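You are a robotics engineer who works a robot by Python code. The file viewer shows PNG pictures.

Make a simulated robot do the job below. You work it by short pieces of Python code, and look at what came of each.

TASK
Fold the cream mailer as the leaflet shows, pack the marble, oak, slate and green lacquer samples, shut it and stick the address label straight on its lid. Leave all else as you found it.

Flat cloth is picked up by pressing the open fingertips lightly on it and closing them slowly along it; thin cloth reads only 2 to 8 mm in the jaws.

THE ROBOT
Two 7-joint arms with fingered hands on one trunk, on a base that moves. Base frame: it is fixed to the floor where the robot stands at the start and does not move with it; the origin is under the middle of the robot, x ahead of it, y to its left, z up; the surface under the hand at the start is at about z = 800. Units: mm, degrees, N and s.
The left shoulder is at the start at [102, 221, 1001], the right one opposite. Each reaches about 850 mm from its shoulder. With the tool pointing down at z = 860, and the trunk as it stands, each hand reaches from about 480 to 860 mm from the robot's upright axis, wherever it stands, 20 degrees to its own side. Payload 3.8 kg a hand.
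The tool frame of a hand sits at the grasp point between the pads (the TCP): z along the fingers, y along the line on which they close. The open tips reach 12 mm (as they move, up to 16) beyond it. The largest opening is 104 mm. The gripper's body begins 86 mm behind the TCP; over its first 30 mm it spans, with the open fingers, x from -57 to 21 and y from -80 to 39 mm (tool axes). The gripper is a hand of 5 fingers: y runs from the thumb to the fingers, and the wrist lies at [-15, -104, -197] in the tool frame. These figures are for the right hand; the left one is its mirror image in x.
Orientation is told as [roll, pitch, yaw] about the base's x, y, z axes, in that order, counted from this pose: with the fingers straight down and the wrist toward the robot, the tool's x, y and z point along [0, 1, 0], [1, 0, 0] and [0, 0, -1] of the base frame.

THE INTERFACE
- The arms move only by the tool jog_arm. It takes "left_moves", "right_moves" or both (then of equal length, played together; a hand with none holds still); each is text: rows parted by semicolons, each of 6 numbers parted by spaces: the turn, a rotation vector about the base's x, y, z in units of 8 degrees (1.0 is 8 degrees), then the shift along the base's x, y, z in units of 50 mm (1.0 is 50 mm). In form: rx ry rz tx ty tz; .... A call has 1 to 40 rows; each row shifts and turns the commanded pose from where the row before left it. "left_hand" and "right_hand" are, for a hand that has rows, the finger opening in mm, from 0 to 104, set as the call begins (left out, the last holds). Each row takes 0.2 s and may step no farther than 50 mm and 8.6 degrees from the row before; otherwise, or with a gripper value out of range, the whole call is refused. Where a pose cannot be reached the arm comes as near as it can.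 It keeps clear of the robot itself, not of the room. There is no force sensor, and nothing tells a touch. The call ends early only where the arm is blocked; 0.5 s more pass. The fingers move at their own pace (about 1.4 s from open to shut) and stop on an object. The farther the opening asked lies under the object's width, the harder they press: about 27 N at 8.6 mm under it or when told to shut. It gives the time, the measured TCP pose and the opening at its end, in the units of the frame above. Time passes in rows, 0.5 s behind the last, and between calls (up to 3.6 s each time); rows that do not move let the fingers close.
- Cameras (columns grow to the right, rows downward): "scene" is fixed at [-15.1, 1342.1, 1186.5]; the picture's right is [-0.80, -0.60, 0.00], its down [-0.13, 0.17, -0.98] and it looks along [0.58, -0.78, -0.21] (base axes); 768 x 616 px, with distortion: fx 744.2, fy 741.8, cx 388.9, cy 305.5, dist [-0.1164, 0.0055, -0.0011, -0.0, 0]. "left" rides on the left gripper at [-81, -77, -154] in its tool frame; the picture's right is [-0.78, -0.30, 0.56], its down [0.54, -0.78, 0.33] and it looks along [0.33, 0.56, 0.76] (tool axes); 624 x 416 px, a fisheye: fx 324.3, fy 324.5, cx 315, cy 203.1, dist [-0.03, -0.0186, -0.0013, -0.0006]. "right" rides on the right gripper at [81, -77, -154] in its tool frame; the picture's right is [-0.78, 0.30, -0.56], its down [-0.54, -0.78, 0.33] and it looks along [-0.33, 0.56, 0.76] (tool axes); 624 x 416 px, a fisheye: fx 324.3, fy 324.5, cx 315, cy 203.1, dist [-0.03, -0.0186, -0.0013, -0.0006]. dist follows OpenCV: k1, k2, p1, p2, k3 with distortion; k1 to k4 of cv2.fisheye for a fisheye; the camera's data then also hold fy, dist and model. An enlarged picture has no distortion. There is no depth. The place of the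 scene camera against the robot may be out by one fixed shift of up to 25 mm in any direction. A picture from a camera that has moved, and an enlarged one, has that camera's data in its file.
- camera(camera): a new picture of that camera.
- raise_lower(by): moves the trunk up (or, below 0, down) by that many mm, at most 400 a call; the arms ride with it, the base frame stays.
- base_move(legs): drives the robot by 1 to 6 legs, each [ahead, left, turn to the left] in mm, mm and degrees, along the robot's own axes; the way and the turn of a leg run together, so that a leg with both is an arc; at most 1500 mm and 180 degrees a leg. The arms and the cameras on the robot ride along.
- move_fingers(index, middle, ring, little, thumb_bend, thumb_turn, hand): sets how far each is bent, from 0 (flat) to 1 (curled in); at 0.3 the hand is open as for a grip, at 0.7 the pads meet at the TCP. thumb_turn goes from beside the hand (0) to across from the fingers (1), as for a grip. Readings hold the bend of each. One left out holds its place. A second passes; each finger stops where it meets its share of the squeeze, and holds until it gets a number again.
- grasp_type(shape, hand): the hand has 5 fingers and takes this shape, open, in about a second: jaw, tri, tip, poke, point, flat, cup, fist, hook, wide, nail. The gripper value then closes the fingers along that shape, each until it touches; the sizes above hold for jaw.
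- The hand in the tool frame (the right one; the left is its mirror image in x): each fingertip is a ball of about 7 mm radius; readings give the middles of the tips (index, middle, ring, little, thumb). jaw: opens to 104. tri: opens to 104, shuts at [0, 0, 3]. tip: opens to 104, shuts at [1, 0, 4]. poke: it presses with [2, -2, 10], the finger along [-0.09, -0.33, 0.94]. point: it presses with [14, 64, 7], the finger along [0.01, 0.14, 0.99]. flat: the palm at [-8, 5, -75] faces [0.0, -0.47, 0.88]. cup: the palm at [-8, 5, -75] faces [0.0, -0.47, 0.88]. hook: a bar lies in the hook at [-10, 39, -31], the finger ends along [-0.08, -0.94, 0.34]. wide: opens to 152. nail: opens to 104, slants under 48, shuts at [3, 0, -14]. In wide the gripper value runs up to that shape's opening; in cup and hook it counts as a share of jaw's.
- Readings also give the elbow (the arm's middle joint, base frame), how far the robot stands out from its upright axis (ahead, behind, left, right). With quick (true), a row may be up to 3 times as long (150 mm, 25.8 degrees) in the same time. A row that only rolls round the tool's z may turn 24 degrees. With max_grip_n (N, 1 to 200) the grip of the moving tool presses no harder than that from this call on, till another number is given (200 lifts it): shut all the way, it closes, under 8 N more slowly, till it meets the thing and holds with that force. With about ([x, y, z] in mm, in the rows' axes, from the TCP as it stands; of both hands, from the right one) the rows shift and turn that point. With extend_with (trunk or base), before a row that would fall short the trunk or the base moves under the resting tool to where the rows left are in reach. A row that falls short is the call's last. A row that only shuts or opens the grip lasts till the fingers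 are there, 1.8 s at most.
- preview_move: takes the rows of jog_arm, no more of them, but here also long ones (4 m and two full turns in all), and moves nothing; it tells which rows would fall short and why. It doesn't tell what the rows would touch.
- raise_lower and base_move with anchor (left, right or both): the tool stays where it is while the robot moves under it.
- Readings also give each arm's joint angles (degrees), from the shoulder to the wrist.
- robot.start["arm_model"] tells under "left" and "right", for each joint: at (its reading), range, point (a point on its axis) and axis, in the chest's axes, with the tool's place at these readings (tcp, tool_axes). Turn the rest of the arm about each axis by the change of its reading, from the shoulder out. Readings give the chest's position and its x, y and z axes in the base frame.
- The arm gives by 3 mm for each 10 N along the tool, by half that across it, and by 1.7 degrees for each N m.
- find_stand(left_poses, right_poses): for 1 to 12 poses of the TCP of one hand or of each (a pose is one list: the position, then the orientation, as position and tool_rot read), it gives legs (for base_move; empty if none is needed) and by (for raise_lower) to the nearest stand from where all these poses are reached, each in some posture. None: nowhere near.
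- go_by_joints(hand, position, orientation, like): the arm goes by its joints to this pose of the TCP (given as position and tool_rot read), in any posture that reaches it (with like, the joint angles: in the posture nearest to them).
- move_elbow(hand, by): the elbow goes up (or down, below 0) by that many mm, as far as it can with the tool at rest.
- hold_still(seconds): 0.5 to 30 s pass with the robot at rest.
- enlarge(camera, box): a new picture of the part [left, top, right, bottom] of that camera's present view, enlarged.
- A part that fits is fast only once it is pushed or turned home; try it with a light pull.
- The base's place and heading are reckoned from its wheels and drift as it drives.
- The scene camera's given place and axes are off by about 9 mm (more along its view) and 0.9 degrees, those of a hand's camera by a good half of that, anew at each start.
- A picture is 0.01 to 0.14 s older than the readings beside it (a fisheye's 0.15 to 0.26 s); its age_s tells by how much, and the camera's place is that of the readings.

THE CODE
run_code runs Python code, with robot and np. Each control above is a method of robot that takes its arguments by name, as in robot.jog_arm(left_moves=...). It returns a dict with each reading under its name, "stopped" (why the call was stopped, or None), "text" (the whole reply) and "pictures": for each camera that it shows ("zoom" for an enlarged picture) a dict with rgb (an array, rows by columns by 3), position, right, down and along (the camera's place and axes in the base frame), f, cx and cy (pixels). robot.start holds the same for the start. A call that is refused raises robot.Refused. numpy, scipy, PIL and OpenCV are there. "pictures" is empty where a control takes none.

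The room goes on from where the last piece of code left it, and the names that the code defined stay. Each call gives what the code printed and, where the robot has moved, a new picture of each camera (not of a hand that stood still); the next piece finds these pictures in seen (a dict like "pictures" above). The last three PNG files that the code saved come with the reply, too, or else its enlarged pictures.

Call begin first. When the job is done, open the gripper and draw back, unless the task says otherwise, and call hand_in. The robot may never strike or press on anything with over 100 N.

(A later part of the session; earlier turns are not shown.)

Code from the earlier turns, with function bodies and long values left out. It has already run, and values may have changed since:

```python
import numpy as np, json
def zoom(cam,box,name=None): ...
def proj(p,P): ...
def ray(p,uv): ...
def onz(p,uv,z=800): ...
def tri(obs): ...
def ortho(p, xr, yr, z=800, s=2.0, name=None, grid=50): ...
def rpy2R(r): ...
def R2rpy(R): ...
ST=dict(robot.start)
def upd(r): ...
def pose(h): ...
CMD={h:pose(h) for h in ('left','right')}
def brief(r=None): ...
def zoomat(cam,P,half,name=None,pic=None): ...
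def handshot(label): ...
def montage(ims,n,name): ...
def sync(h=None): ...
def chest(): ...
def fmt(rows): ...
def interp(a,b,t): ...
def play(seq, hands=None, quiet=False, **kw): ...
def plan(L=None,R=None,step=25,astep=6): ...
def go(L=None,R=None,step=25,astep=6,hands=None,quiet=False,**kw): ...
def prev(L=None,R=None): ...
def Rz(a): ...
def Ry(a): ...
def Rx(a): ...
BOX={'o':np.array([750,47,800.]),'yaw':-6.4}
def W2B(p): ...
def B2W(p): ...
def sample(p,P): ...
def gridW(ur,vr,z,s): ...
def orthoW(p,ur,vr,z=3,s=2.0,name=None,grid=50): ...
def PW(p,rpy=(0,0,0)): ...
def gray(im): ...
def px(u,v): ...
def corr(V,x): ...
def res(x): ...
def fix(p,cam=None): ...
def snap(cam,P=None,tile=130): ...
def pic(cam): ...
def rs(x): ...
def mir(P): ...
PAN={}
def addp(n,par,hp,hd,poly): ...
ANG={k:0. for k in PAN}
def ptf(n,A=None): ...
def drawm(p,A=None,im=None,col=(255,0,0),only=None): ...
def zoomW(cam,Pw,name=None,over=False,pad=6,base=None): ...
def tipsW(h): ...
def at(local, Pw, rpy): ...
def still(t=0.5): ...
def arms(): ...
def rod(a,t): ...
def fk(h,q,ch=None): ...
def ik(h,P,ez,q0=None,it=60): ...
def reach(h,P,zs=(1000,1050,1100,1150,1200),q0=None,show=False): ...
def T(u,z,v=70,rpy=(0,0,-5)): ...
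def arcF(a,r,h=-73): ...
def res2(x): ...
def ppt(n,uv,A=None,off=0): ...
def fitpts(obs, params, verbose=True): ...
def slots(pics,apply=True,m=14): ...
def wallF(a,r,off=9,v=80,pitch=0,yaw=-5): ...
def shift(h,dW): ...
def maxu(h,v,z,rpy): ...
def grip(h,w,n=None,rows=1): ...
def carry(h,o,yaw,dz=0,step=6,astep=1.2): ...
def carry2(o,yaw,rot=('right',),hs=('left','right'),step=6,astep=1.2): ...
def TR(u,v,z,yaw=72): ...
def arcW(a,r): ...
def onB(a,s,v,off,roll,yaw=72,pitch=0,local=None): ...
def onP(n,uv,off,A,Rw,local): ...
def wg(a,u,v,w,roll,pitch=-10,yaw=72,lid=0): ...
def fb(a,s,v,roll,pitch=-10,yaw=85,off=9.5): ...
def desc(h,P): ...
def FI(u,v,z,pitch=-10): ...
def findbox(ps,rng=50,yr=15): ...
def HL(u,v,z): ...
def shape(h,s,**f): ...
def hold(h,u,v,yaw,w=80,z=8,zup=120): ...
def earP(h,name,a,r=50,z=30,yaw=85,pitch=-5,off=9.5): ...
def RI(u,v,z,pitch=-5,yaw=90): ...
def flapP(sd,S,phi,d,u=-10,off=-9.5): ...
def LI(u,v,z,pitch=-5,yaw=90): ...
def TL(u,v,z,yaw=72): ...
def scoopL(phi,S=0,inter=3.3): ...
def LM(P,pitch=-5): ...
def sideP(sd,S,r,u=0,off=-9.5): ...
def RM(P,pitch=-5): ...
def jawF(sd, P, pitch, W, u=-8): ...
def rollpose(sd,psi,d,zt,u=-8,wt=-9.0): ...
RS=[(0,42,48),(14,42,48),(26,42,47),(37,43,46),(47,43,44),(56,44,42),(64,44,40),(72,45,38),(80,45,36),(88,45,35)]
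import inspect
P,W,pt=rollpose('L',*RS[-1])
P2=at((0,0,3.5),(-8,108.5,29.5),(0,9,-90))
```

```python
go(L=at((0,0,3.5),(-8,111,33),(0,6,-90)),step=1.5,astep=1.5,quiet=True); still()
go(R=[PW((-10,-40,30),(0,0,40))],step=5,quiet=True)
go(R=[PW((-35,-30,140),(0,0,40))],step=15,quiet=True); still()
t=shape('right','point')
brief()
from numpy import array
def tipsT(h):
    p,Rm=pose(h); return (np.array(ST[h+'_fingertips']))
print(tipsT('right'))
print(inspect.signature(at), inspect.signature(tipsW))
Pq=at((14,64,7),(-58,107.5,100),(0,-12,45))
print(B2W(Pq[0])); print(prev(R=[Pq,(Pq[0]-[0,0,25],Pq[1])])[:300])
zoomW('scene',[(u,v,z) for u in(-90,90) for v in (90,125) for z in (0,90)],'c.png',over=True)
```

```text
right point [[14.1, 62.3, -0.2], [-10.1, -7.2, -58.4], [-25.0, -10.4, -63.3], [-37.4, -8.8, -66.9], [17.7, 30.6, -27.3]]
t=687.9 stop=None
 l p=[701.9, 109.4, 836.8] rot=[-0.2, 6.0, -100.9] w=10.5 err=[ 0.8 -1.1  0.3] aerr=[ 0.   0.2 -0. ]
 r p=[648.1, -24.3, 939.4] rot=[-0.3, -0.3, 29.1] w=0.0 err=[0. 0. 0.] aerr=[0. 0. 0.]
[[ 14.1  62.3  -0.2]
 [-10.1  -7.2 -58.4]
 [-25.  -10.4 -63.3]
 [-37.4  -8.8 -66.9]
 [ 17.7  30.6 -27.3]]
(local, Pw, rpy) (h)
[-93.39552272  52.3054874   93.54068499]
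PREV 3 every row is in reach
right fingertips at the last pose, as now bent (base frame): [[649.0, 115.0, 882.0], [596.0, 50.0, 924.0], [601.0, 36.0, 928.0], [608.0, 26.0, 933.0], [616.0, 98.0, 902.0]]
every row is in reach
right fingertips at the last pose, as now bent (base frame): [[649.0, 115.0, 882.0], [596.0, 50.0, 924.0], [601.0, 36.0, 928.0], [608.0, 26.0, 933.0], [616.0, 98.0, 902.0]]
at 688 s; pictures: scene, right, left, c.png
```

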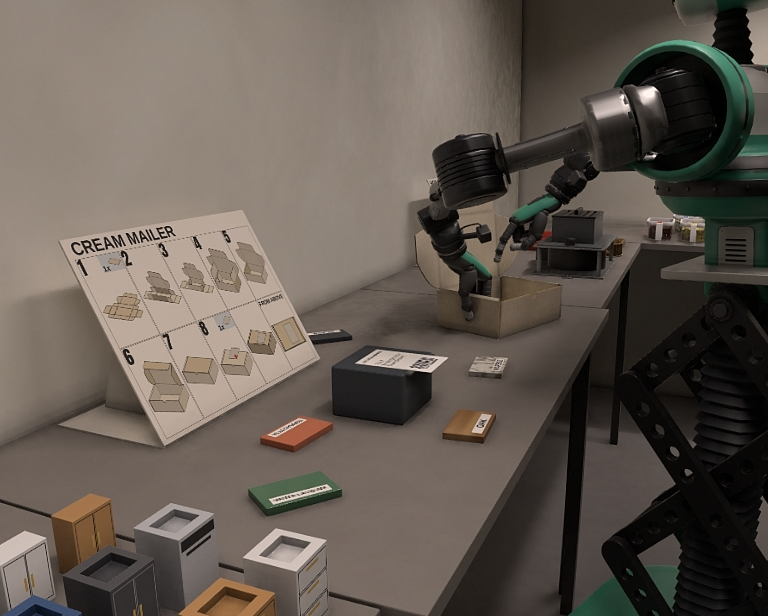

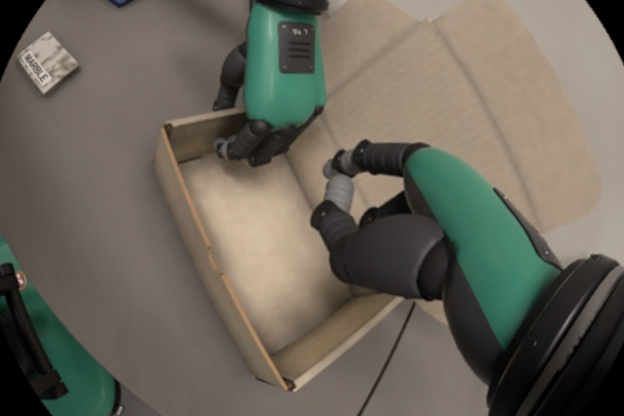

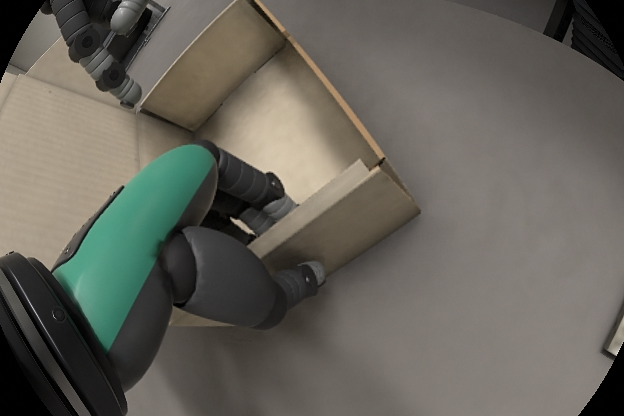

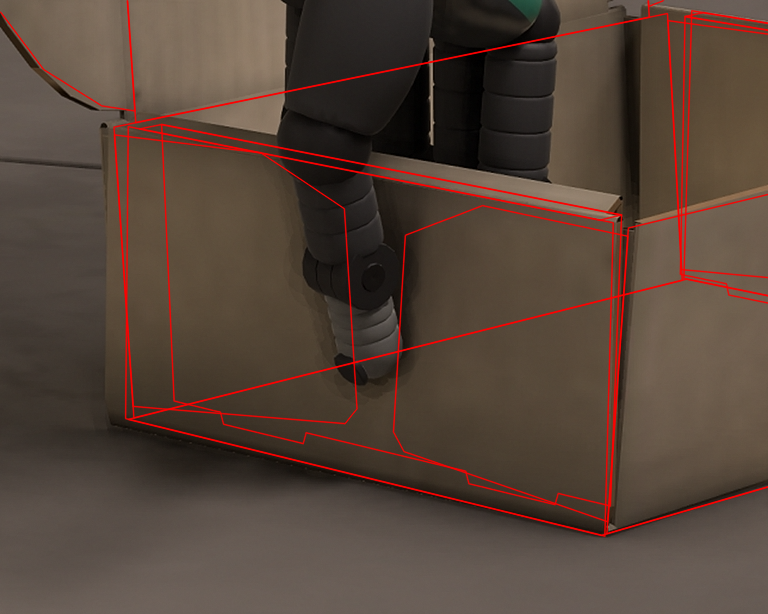

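```python
zr=zoomW('right',[(u,v,z) for u in(-90,90) for v in (-125,125) for z in (0,80)],'a.png',over=True)
zs=zoomW('scene',[(u,v,z) for u in(-90,90) for v in (-125,125) for z in (0,80)],'b.png',over=False)
zoomW('right',[(u,v,z) for u in(-70,60) for v in (95,112) for z in (0,8)],'c.png',over=False);
```

```text
at 688 s; pictures: a.png, b.png, c.png
```

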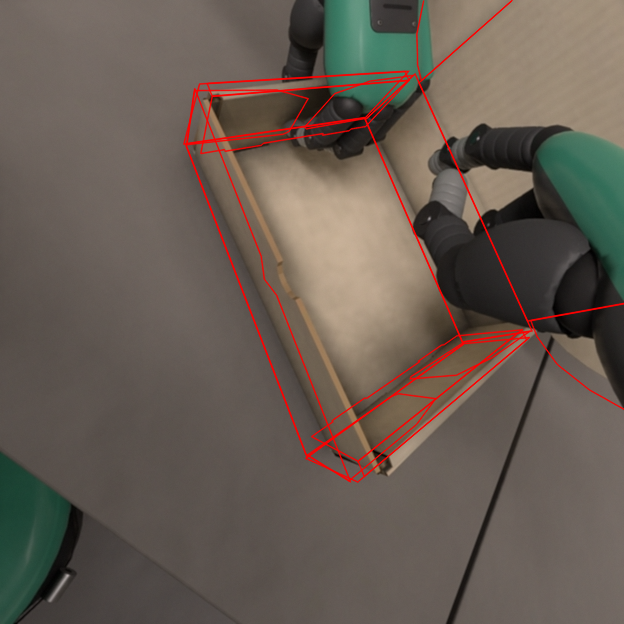

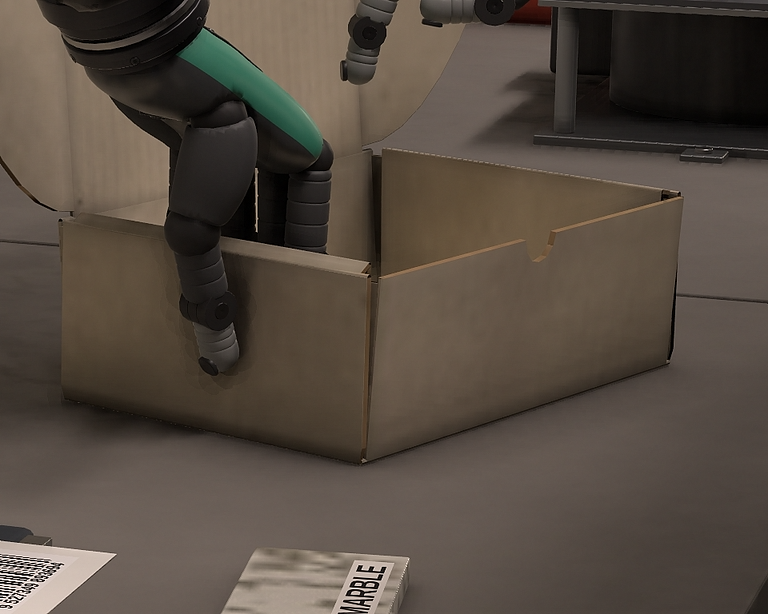

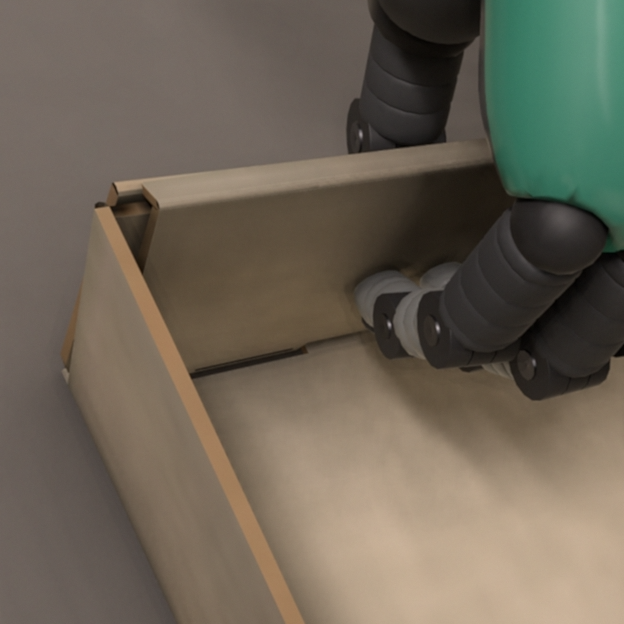

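```python
print(PAN['F']['poly'])
obs=[(zs,(364,463),'floor',(-78,113.5),-1.5),(zs,(669,363),'floor',(-78,-113.5),-1.5),(zs,(63,400),'floor',(78,114),-1.5),
     (zs,(381,279),'F',(-152,111)),(zs,(683,198),'F',(-152,-111)),(zr,(207,98),'F',(-152,111)),(zr,(381,473),'F',(-152,-111))]
fitpts(obs,['F','pose']); print(BOX)
print(np.round(tipsW('left'),1))
Pq=at((14,62.3,-0.2),(-58,106.5,105),(0,-10,42))
go(R=Pq,step=12,astep=5); still()
print(np.round(tipsW('right')[0],1))
zoomW('scene',[(u,v,z) for u in(-90,90) for v in (90,125) for z in (0,130)],'a.png',over=True)
zoomW('left',[(u,v,z) for u in(-90,0) for v in (90,125) for z in (50,110)],'b.png',over=True);
```

```text
[[ -77.   111.     1.5]
 [-152.   111.     1.5]
 [-152.    11.     1.5]
 [-141.     0.     1.5]
 [-152.   -11.     1.5]
 [-152.  -111.     1.5]
 [ -77.  -111.     1.5]]
{'F': 86.5} pose [10.  -2.9  3.1] res [0.7 0.3 0.7 0.9 1.3 1.2 0.6]
{'o': array([697.33847755,  -4.39150215, 800.        ]), 'yaw': np.float64(-7.744554503418396)}
[[-17.2 103.4  33.6]
 [ -0.8 101.6  33. ]
 [ 16.4 101.8  35.9]
 [ 31.3  98.2  47.2]
 [-11.  120.9  36.6]]
t=690.0 stop=None
 l p=[702.0, 109.4, 837.1] rot=[-0.2, 6.0, -100.9] w=9.3 err=[ 0.9 -1.1  0.6] aerr=[ 0.   0.2 -0. ]
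 r p=[610.0, 63.0, 894.6] rot=[0.1, -9.6, 34.1] w=0.0 err=[-1.4  0.1  0.6] aerr=[-0.1  0.4 -0.1]
[-59.1 106.1 105.5]
at 691 s; pictures: scene, right, a.png, b.png
```

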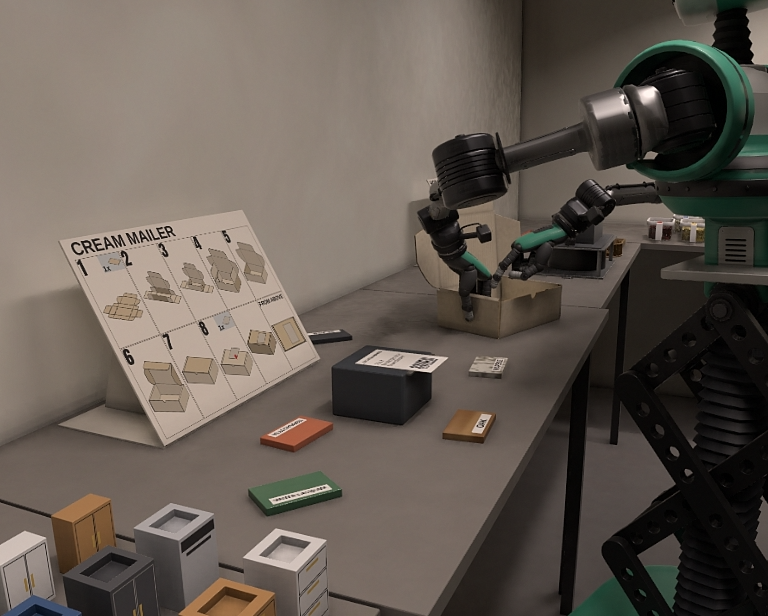

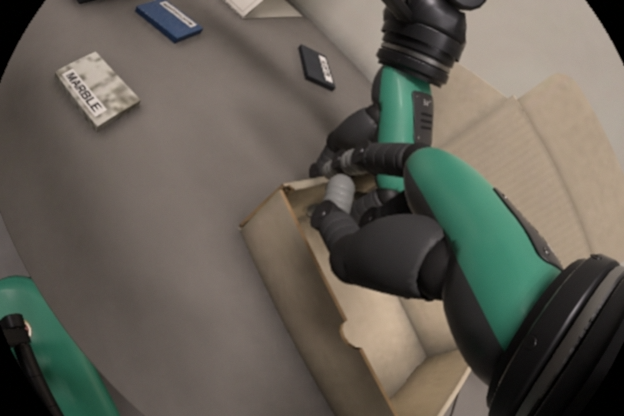

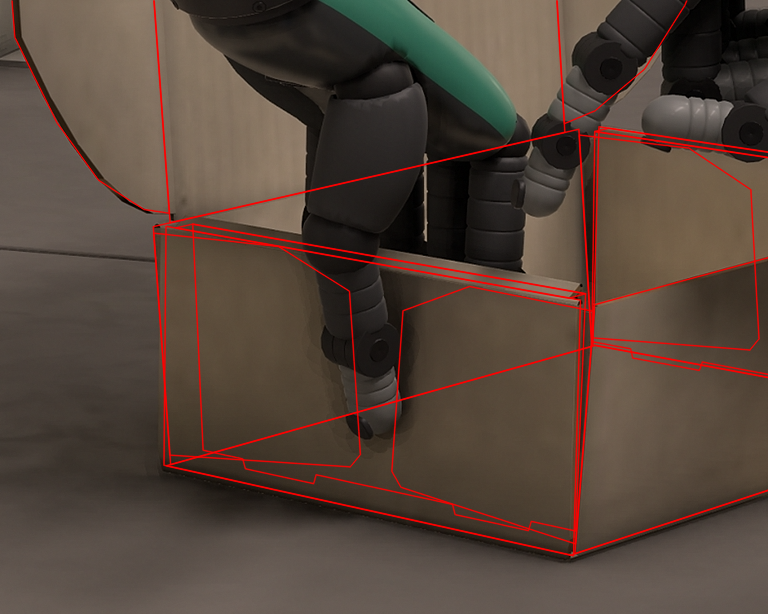

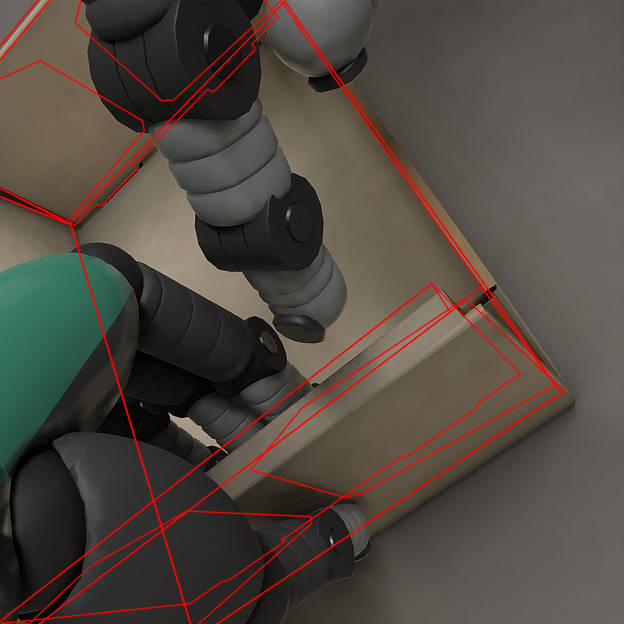

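```python
for z in (90,84,79):
    go(R=at((14,62.3,-0.2),(-54,108,z),(0,-10,42)),step=3,astep=5,quiet=True); still(0.3)
    print(z,np.round(tipsW('right')[0],1),np.round(ST['right_fingertips'][0],1),np.round(pose('right')[0]-CMD['right'][0],1),ST['left_grip_width'])
zoomW('scene',[(u,v,z) for u in(-90,90) for v in (90,125) for z in (0,110)],'a.png',over=False)
zoomW('right',[(u,v,z) for u in(-75,30) for v in (95,112) for z in (0,80)],'b.png',over=False);
```

```text
Traceback (most recent call last):
  File "code109", line 2, in <module>
    go(R=at((14,62.3,-0.2),(-54,108,z),(0,-10,42)),step=3,astep=5,quiet=True); still(0.3)
                                                                               ~~~~~^^^^^
  File "code18", line 7, in still
    def still(t=0.5): return upd(robot.hold_still(seconds=t))
                                 ~~~~~~~~~~~~~~~~^^^^^^^^^^^
Refused: 0.3 is not a number from 0.5 to 30
at 692 s; pictures: scene, right
```

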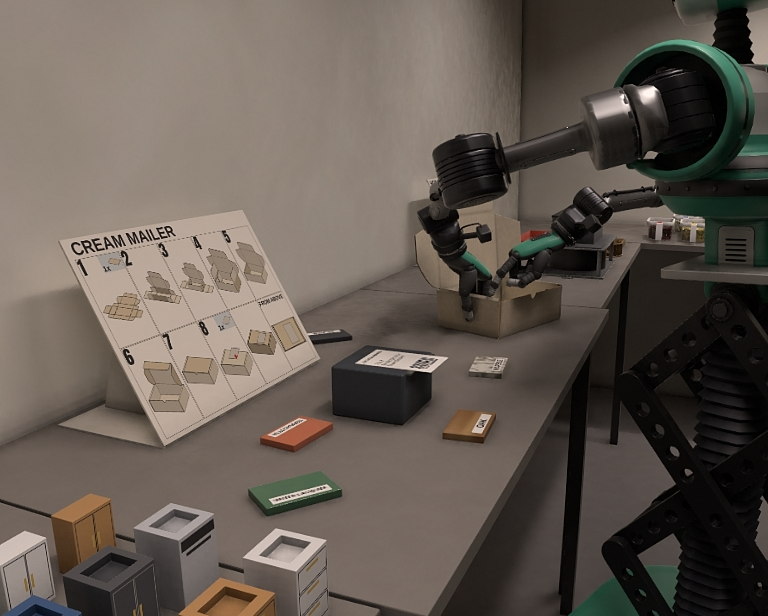

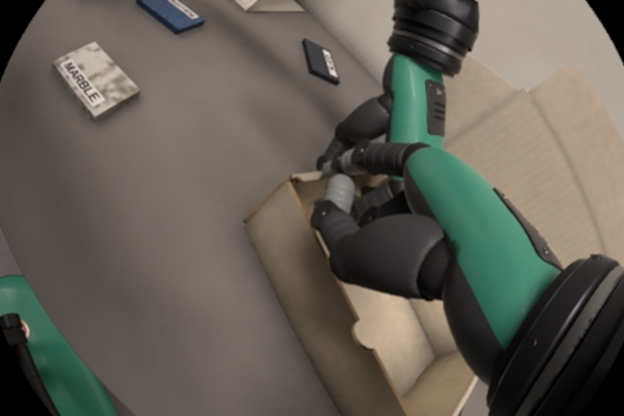

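```python
for z in (90,84,79):
    go(R=at((14,62.3,-0.2),(-54,108,z),(0,-10,42)),step=3,astep=5,quiet=True); still(0.5)
    print(z,np.round(tipsW('right')[0],1),np.round(ST['right_fingertips'][0],1),np.round(pose('right')[0]-CMD['right'][0],1),ST['left_grip_width'])
zoomW('scene',[(u,v,z) for u in(-90,90) for v in (90,125) for z in (0,110)],'a.png',over=False)
zoomW('left',[(u,v,z) for u in(-90,0) for v in (90,125) for z in (50,110)],'b.png');
```

```text
90 [-53.6 108.9  90.2] [14.1 62.3 -0.2] [0.4 0.9 0.5] 9.4
84 [-54.9 110.2  88.4] [14.4 63.7 -2.1] [-1.4  1.5  2.1] 9.0
79 [-52.  109.9  84.8] [13.8 64.6 -0.6] [0.5 0.7 3.8] 8.5
at 696 s; pictures: scene, right, a.png, b.png
```

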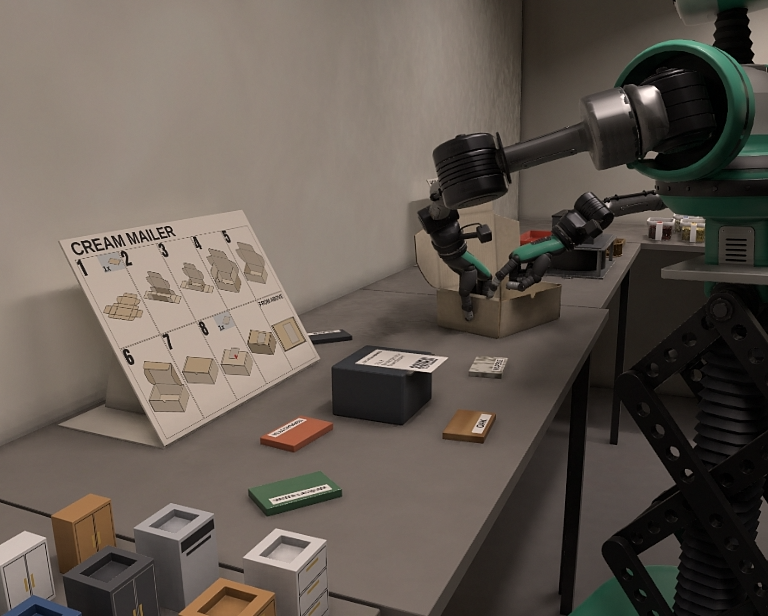

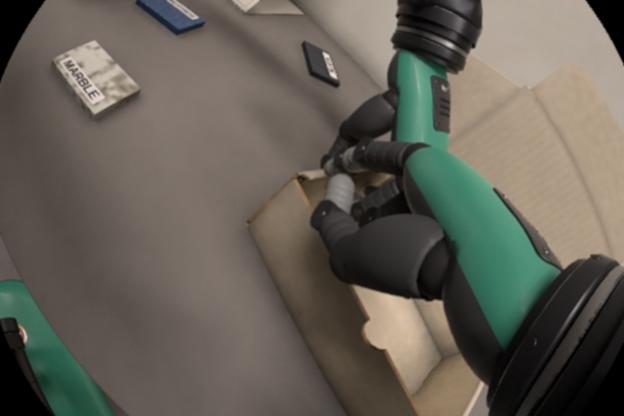

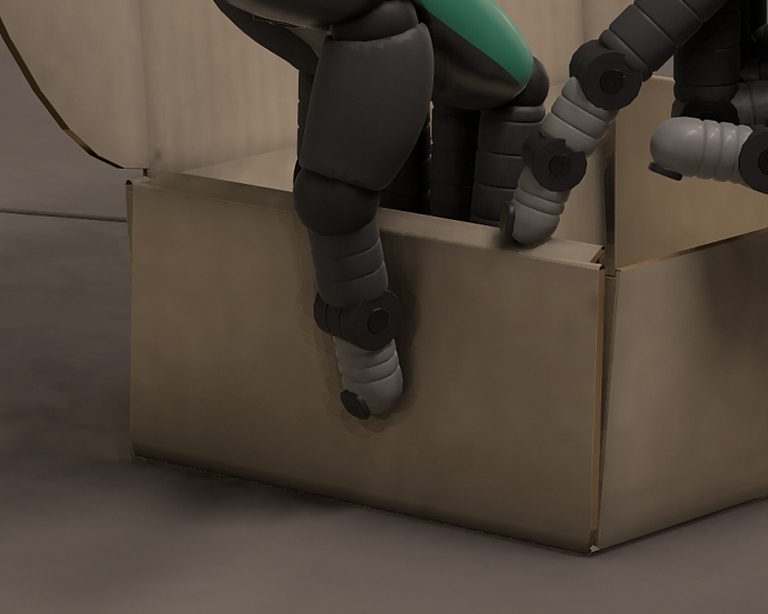

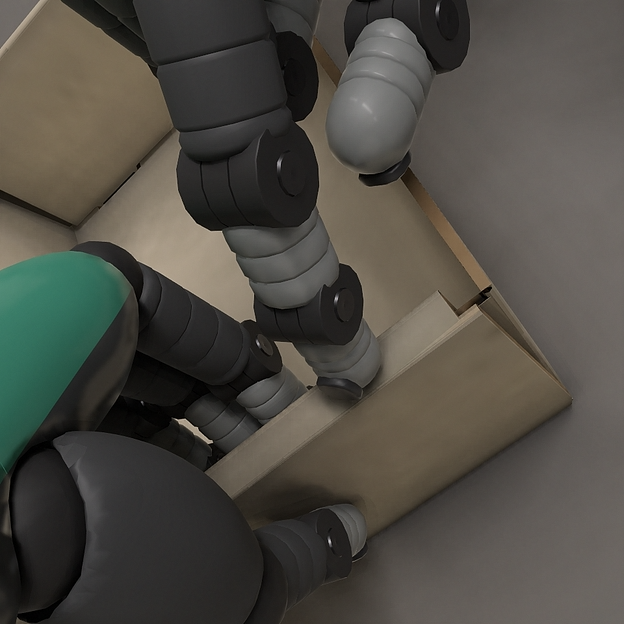

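```python
go(R=at((14,62.3,-0.2),(-54,106.5,75),(0,-10,42)),step=3,astep=5,quiet=True)
for w in (9,13,17):
    grip('left',w,rows=3); still(0.5)
    print(w,np.round(tipsW('right')[0],1),np.round(ST['right_fingertips'][0],1),np.round(pose('right')[0]-CMD['right'][0],1),ST['left_grip_width'])
zoomW('scene',[(u,v,z) for u in(-90,90) for v in (90,125) for z in (0,110)],'a.png',over=False)
zoomW('left',[(u,v,z) for u in(-90,0) for v in (90,125) for z in (50,110)],'b.png');
```

```text
grip left 10.7 None
9 [-52.9 110.8  85.2] [13.8 64.6 -0.6] [0.1 3.2 7.6] 12.7
grip left 13.5 None
13 [-54.3 109.9  84.4] [14.5 62.7 -0.2] [0.3 3.  7.6] 14.2
grip left 17.0 None
17 [-54.3 109.   82.9] [13.6 61.7  1. ] [0.3 3.3 7.5] 18.6
at 701 s; pictures: scene, right, left, a.png, b.png
```

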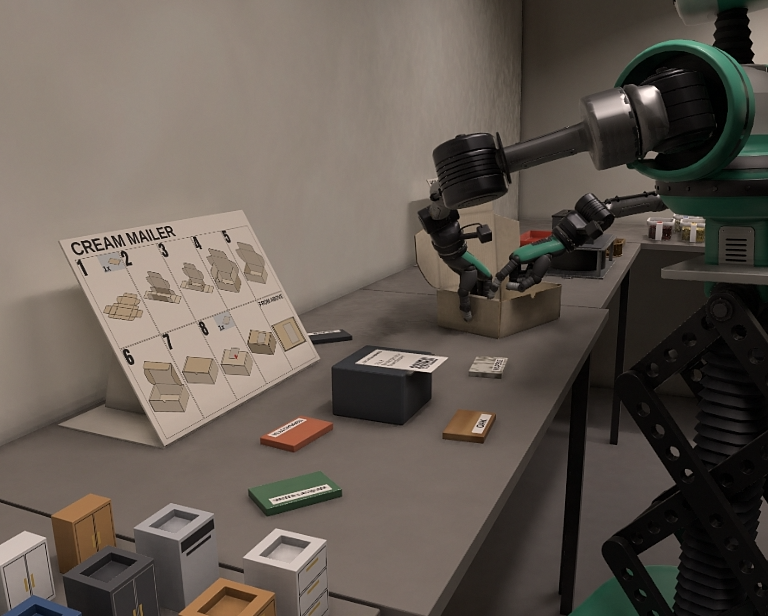

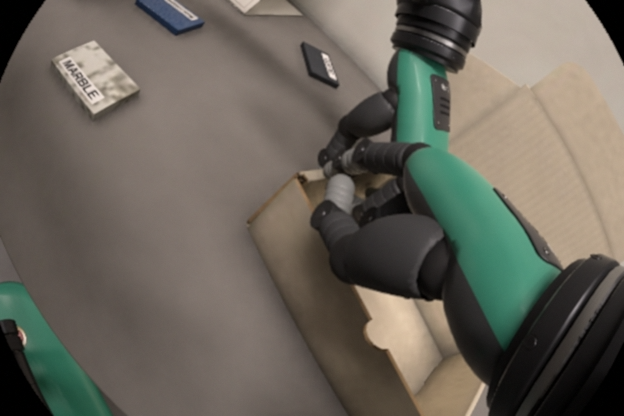

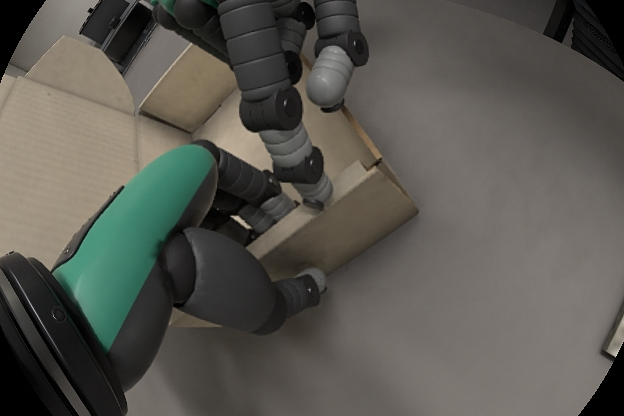

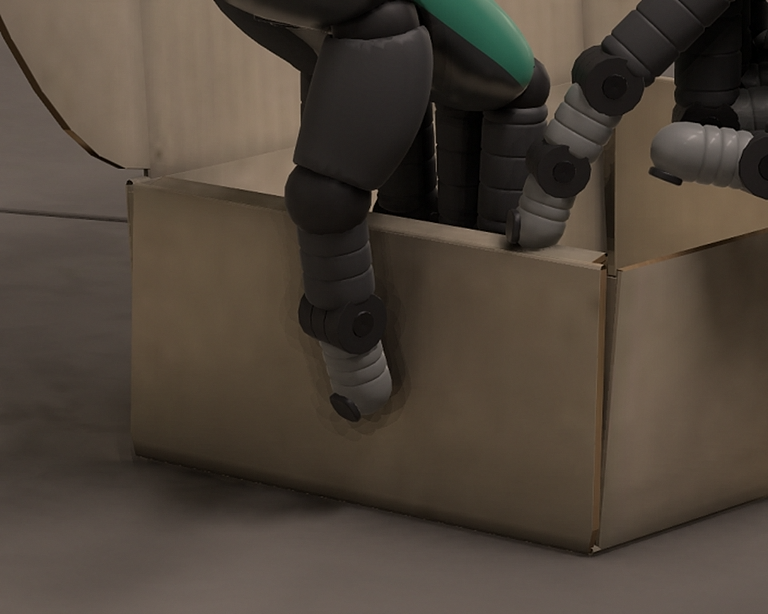

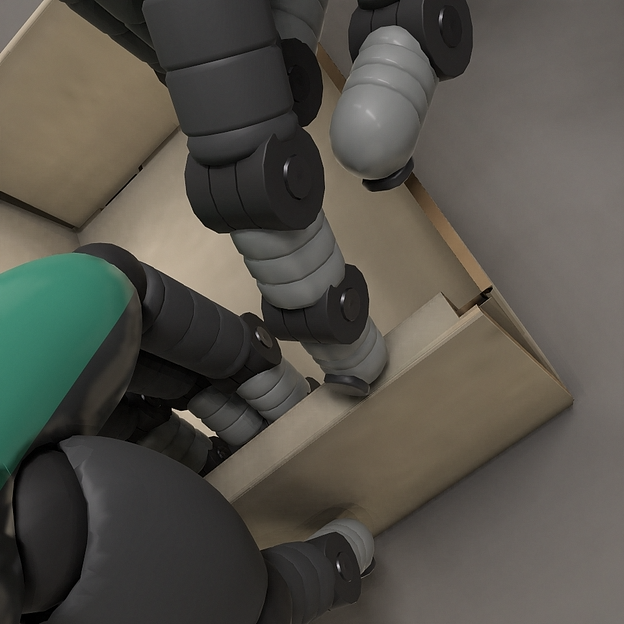

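```python
grip('left',42,rows=3); still()
go(R=at((14,62.3,-0.2),(-54,107,100),(0,-10,42)),step=4,astep=5,quiet=True)
go(R=PW((-35,-30,140),(0,0,40)),step=15,astep=5,quiet=True); still()
zoomW('scene',[(u,v,z) for u in(-90,90) for v in (90,125) for z in (0,110)],'a.png',over=False)
zoomW('right',[(u,v,z) for u in(-70,60) for v in (95,112) for z in (0,8)],'c.png',over=False);
```

```text
grip left 42.5 None
at 708 s; pictures: scene, right, left, a.png, c.png
```

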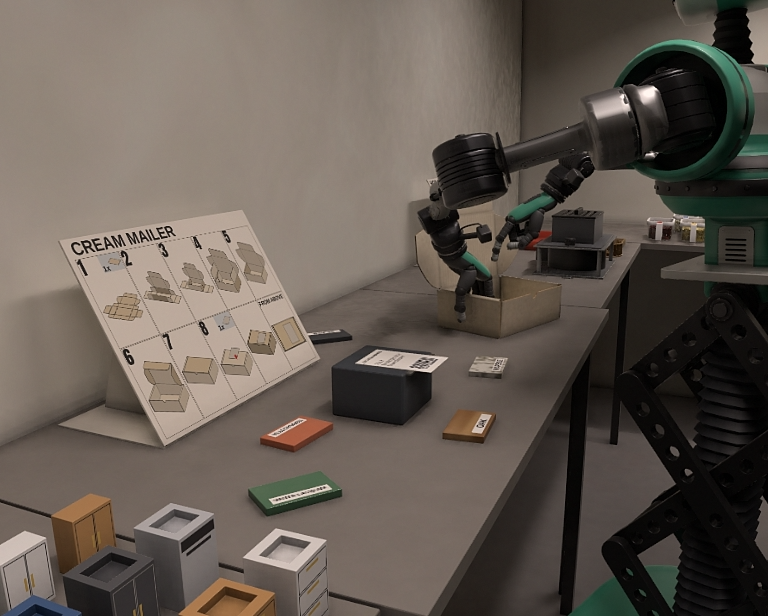

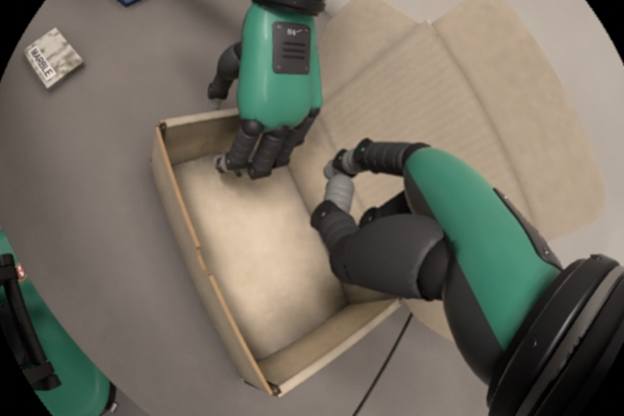

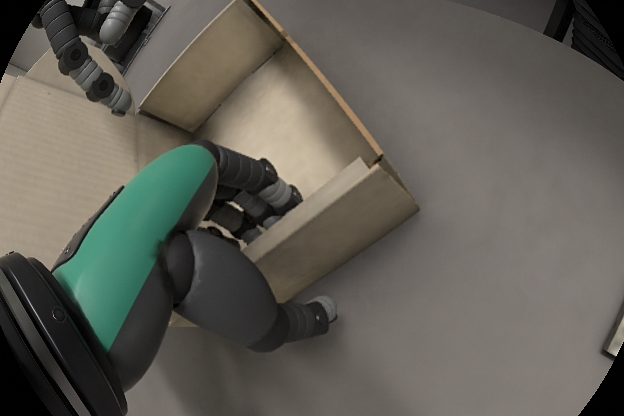

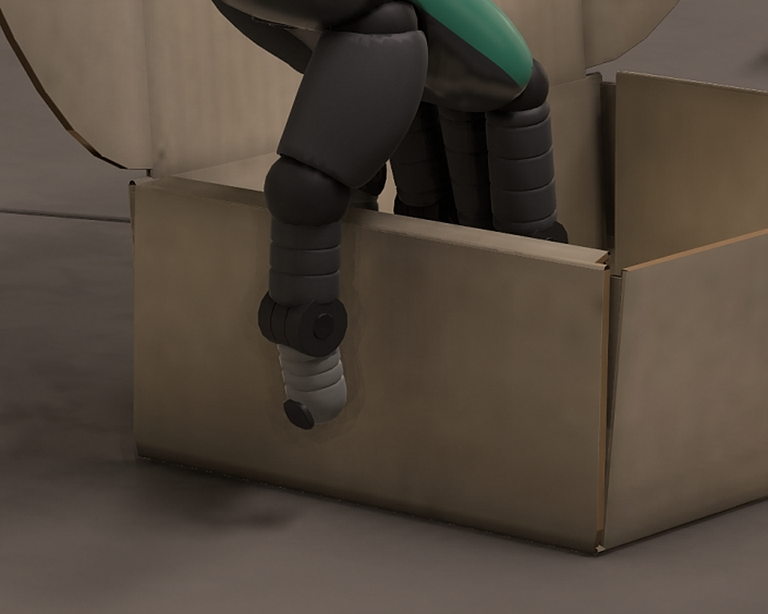

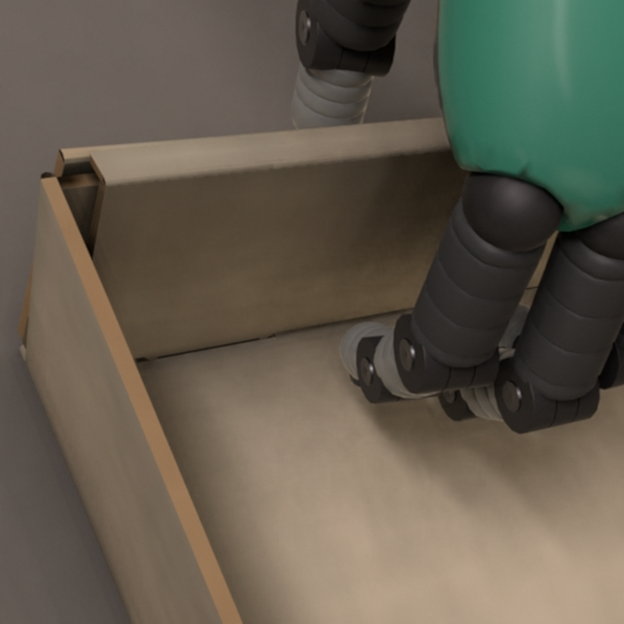

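```python
sync('left')
go(L=[at((0,0,3.5),(-8,110,130),(0,0,-90))],step=12,astep=5,quiet=True)
go(L=[PW((-40,300,200),(0,0,-45))],step=20,astep=6,quiet=True); still()
shape('right','jaw')
brief()
zoomW('right',[(u,v,z) for u in(-70,80) for v in (95,112) for z in (0,80)],'a.png',over=False)
zoomW('left',[(u,v,z) for u in(-70,80) for v in (-95,-112) for z in (0,80)],'b.png',over=False);
```

```text
right jaw [[5.6, 57.8, 2.3], [-10.8, 59.0, 4.1], [-26.6, 60.2, -0.6], [-42.9, 55.7, -18.1], [1.1, -60.1, 2.0]]
t=716.2 stop=None
 l p=[695.2, 298.3, 998.1] rot=[0.1, -0.2, -53.0] w=42.6 err=[-2.9  0.  -1.9] aerr=[-0.1 -0.2 -0.3]
 r p=[657.5, -29.1, 941.4] rot=[0.3, 0.1, 32.1] w=96.5 err=[0. 0. 0.] aerr=[0. 0. 0.]
at 718 s; pictures: scene, left, a.png, b.png
```

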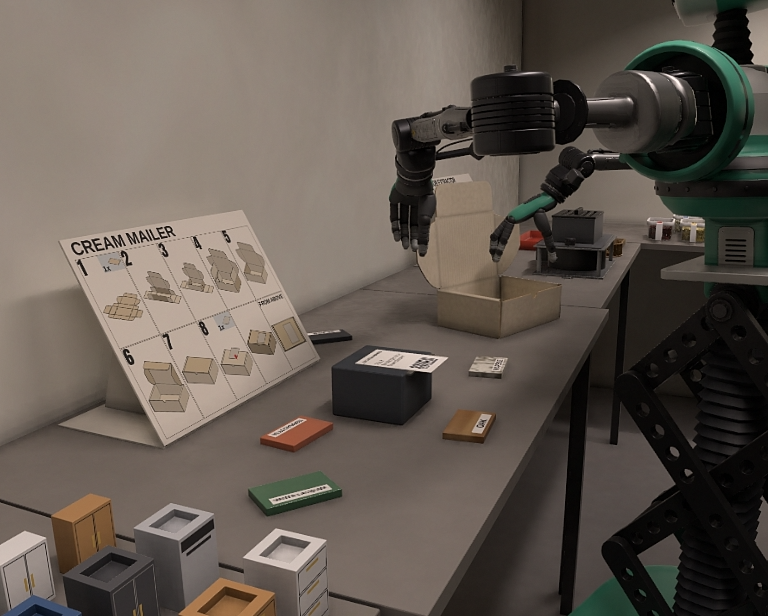

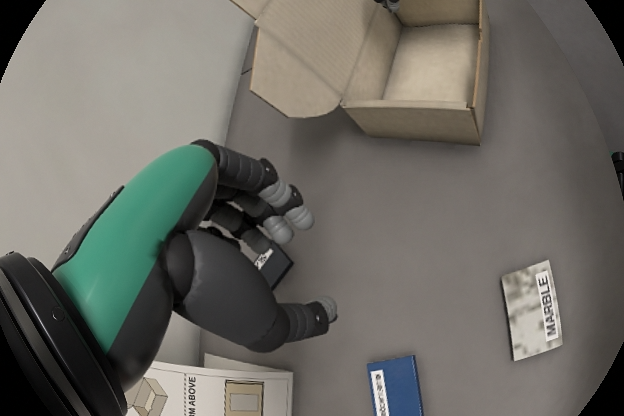

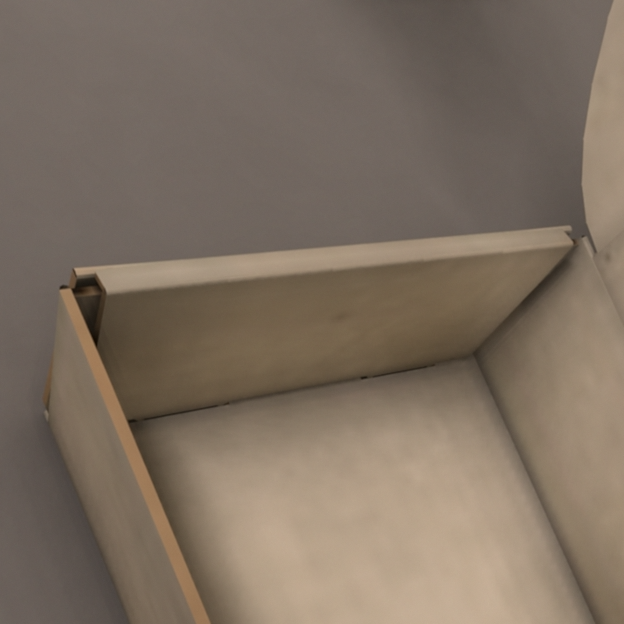

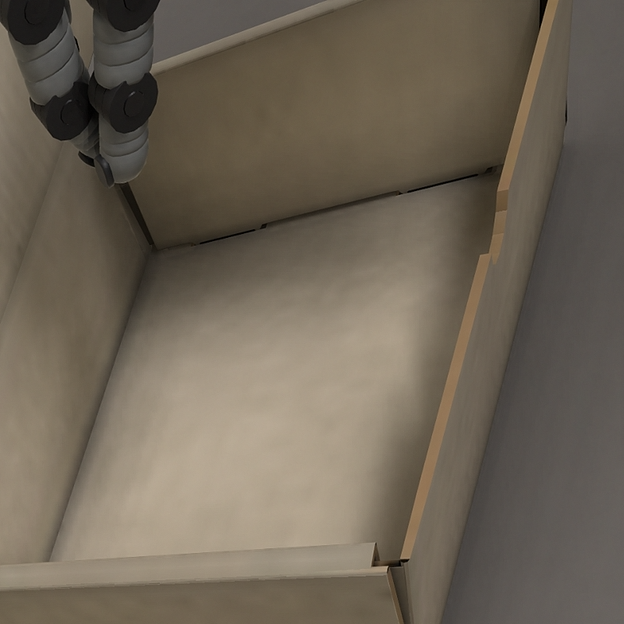

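```python
ANG.update(SL=90,pL=90,iL=88)
def zoomB(cam,Pb,name=None,**k): return zoomW(cam,B2W(np.array(Pb,float)),name,**k)
def cube(c,r,h=15): return [(c[0]+a,c[1]+b,800+z) for a in(-r,r) for b in (-r,r) for z in (0,h)]
zm1=zoomB('left',cube((560,300),55),'a.png')
zm2=zoomB('scene',cube((560,300),55),'b.png')
zm3=zoomB('right',cube((560,300),55),'c.png')
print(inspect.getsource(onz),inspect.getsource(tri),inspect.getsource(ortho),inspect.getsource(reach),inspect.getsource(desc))
```

```text
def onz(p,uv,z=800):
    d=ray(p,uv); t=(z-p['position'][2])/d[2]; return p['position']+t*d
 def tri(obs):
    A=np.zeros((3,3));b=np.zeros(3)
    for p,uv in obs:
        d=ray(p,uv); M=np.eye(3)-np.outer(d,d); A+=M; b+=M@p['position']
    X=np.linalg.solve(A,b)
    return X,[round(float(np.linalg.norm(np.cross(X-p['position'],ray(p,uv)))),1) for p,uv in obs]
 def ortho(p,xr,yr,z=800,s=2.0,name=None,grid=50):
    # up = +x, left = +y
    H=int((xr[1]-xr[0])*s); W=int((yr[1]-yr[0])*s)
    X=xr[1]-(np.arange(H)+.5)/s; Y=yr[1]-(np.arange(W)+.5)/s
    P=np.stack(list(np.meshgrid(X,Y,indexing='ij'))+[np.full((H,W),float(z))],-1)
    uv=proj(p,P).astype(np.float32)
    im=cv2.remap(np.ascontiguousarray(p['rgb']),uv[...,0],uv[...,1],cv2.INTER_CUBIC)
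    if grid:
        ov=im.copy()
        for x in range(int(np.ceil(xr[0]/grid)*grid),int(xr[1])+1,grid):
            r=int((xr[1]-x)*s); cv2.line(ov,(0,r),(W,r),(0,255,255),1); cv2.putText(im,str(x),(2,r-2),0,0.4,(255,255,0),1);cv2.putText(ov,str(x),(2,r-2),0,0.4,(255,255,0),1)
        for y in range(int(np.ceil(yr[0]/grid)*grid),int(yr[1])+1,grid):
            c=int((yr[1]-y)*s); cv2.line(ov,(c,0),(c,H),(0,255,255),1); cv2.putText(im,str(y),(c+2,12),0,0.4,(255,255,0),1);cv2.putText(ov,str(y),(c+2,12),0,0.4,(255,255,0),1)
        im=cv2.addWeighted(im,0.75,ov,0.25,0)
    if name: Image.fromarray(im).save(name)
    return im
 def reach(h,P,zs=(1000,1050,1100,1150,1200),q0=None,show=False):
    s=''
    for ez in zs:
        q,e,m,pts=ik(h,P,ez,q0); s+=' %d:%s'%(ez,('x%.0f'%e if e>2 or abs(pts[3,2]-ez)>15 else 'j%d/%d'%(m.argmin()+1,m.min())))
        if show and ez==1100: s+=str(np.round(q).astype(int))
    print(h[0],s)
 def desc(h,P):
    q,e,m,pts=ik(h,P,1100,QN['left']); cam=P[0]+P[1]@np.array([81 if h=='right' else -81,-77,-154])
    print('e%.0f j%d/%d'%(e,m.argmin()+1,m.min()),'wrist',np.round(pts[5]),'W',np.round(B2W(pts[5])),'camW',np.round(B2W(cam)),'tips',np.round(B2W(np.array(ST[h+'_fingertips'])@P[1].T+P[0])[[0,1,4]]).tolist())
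at 723 s; pictures: a.png, b.png, c.png
```

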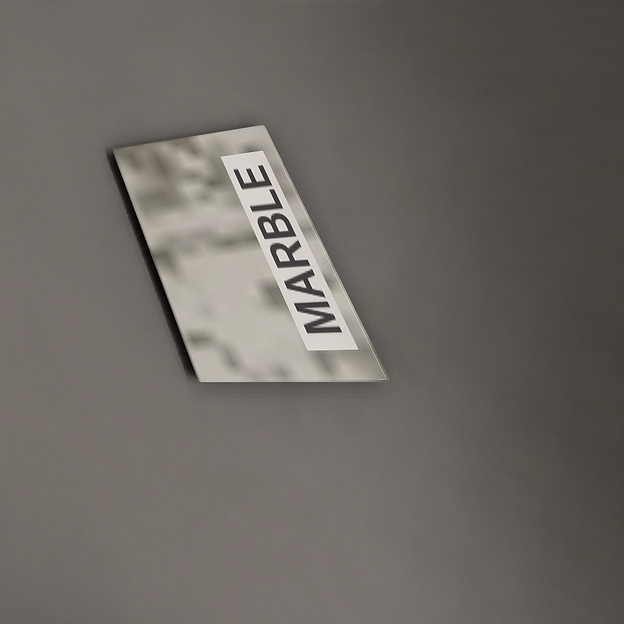

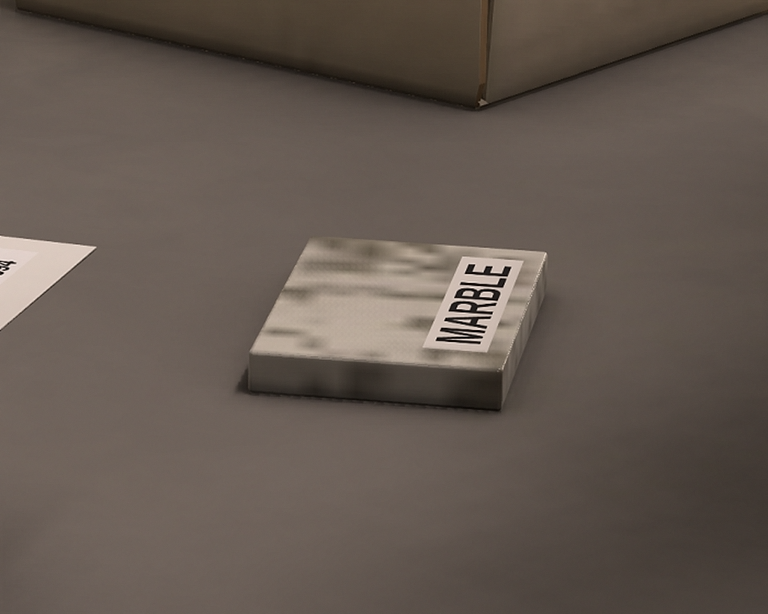

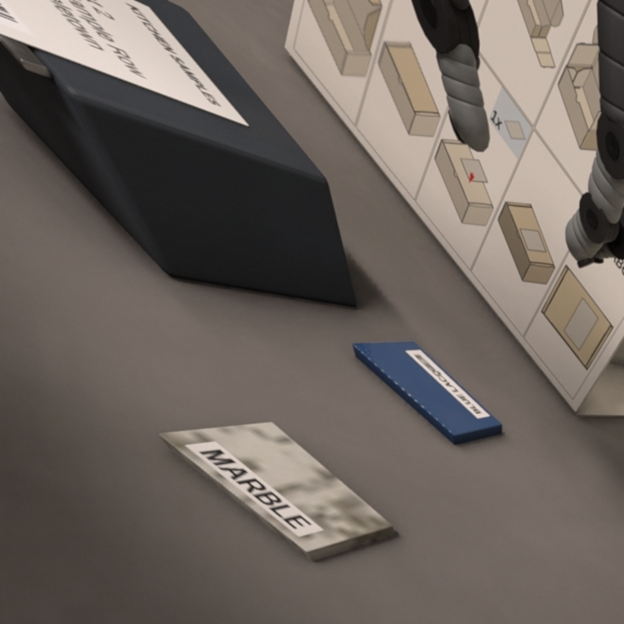

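```python
cs=[[(zm1,(113,150)),(zm2,(310,238)),(zm3,(397,528))],[(zm1,(265,126)),(zm2,(547,252)),(zm3,(309,553))],[(zm1,(387,380)),(zm2,(502,371)),(zm3,(160,433))],[(zm1,(199,382)),(zm2,(249,353)),(zm3,(272,422))]]
C=[]
for c in cs:
    X,r=tri(c); C.append(X); print(np.round(X,1),r,np.round(onz(*c[0],z=810),1))
C=np.array(C); print(C.mean(0),np.linalg.norm(C-np.roll(C,1,0),axis=1))
print('thick',onz(zm2,(502,409),800), onz(zm2,(502,371),810))
zo=zoomB('scene',cube((450,555),60),'a.png')
zg=zoomB('scene',cube((500,860),70),'b.png')
zsl=zoomB('scene',cube((915,315),70),'c.png')
```

```text
[598.2 269.7 808.6] [1.6, 0.5, 1.7] [596.8 270.7 810. ]
[546.8 250.  809.1] [1.2, 0.5, 1.2] [546.  250.9 810. ]
[514.5 333.6 809.5] [0.1, 0.7, 0.8] [514.5 333.6 810. ]
[564.9 353.8 809.3] [0.3, 0.0, 0.4] [564.6 353.7 810. ]
[556.07963609 301.77263575 809.11635735] [90.43558981 55.10125538 89.62308655 54.27631893]
thick [514.67868722 331.27026538 800.        ] [512.90394652 335.18016368 810.        ]
at 727 s; pictures: a.png, b.png, c.png
```

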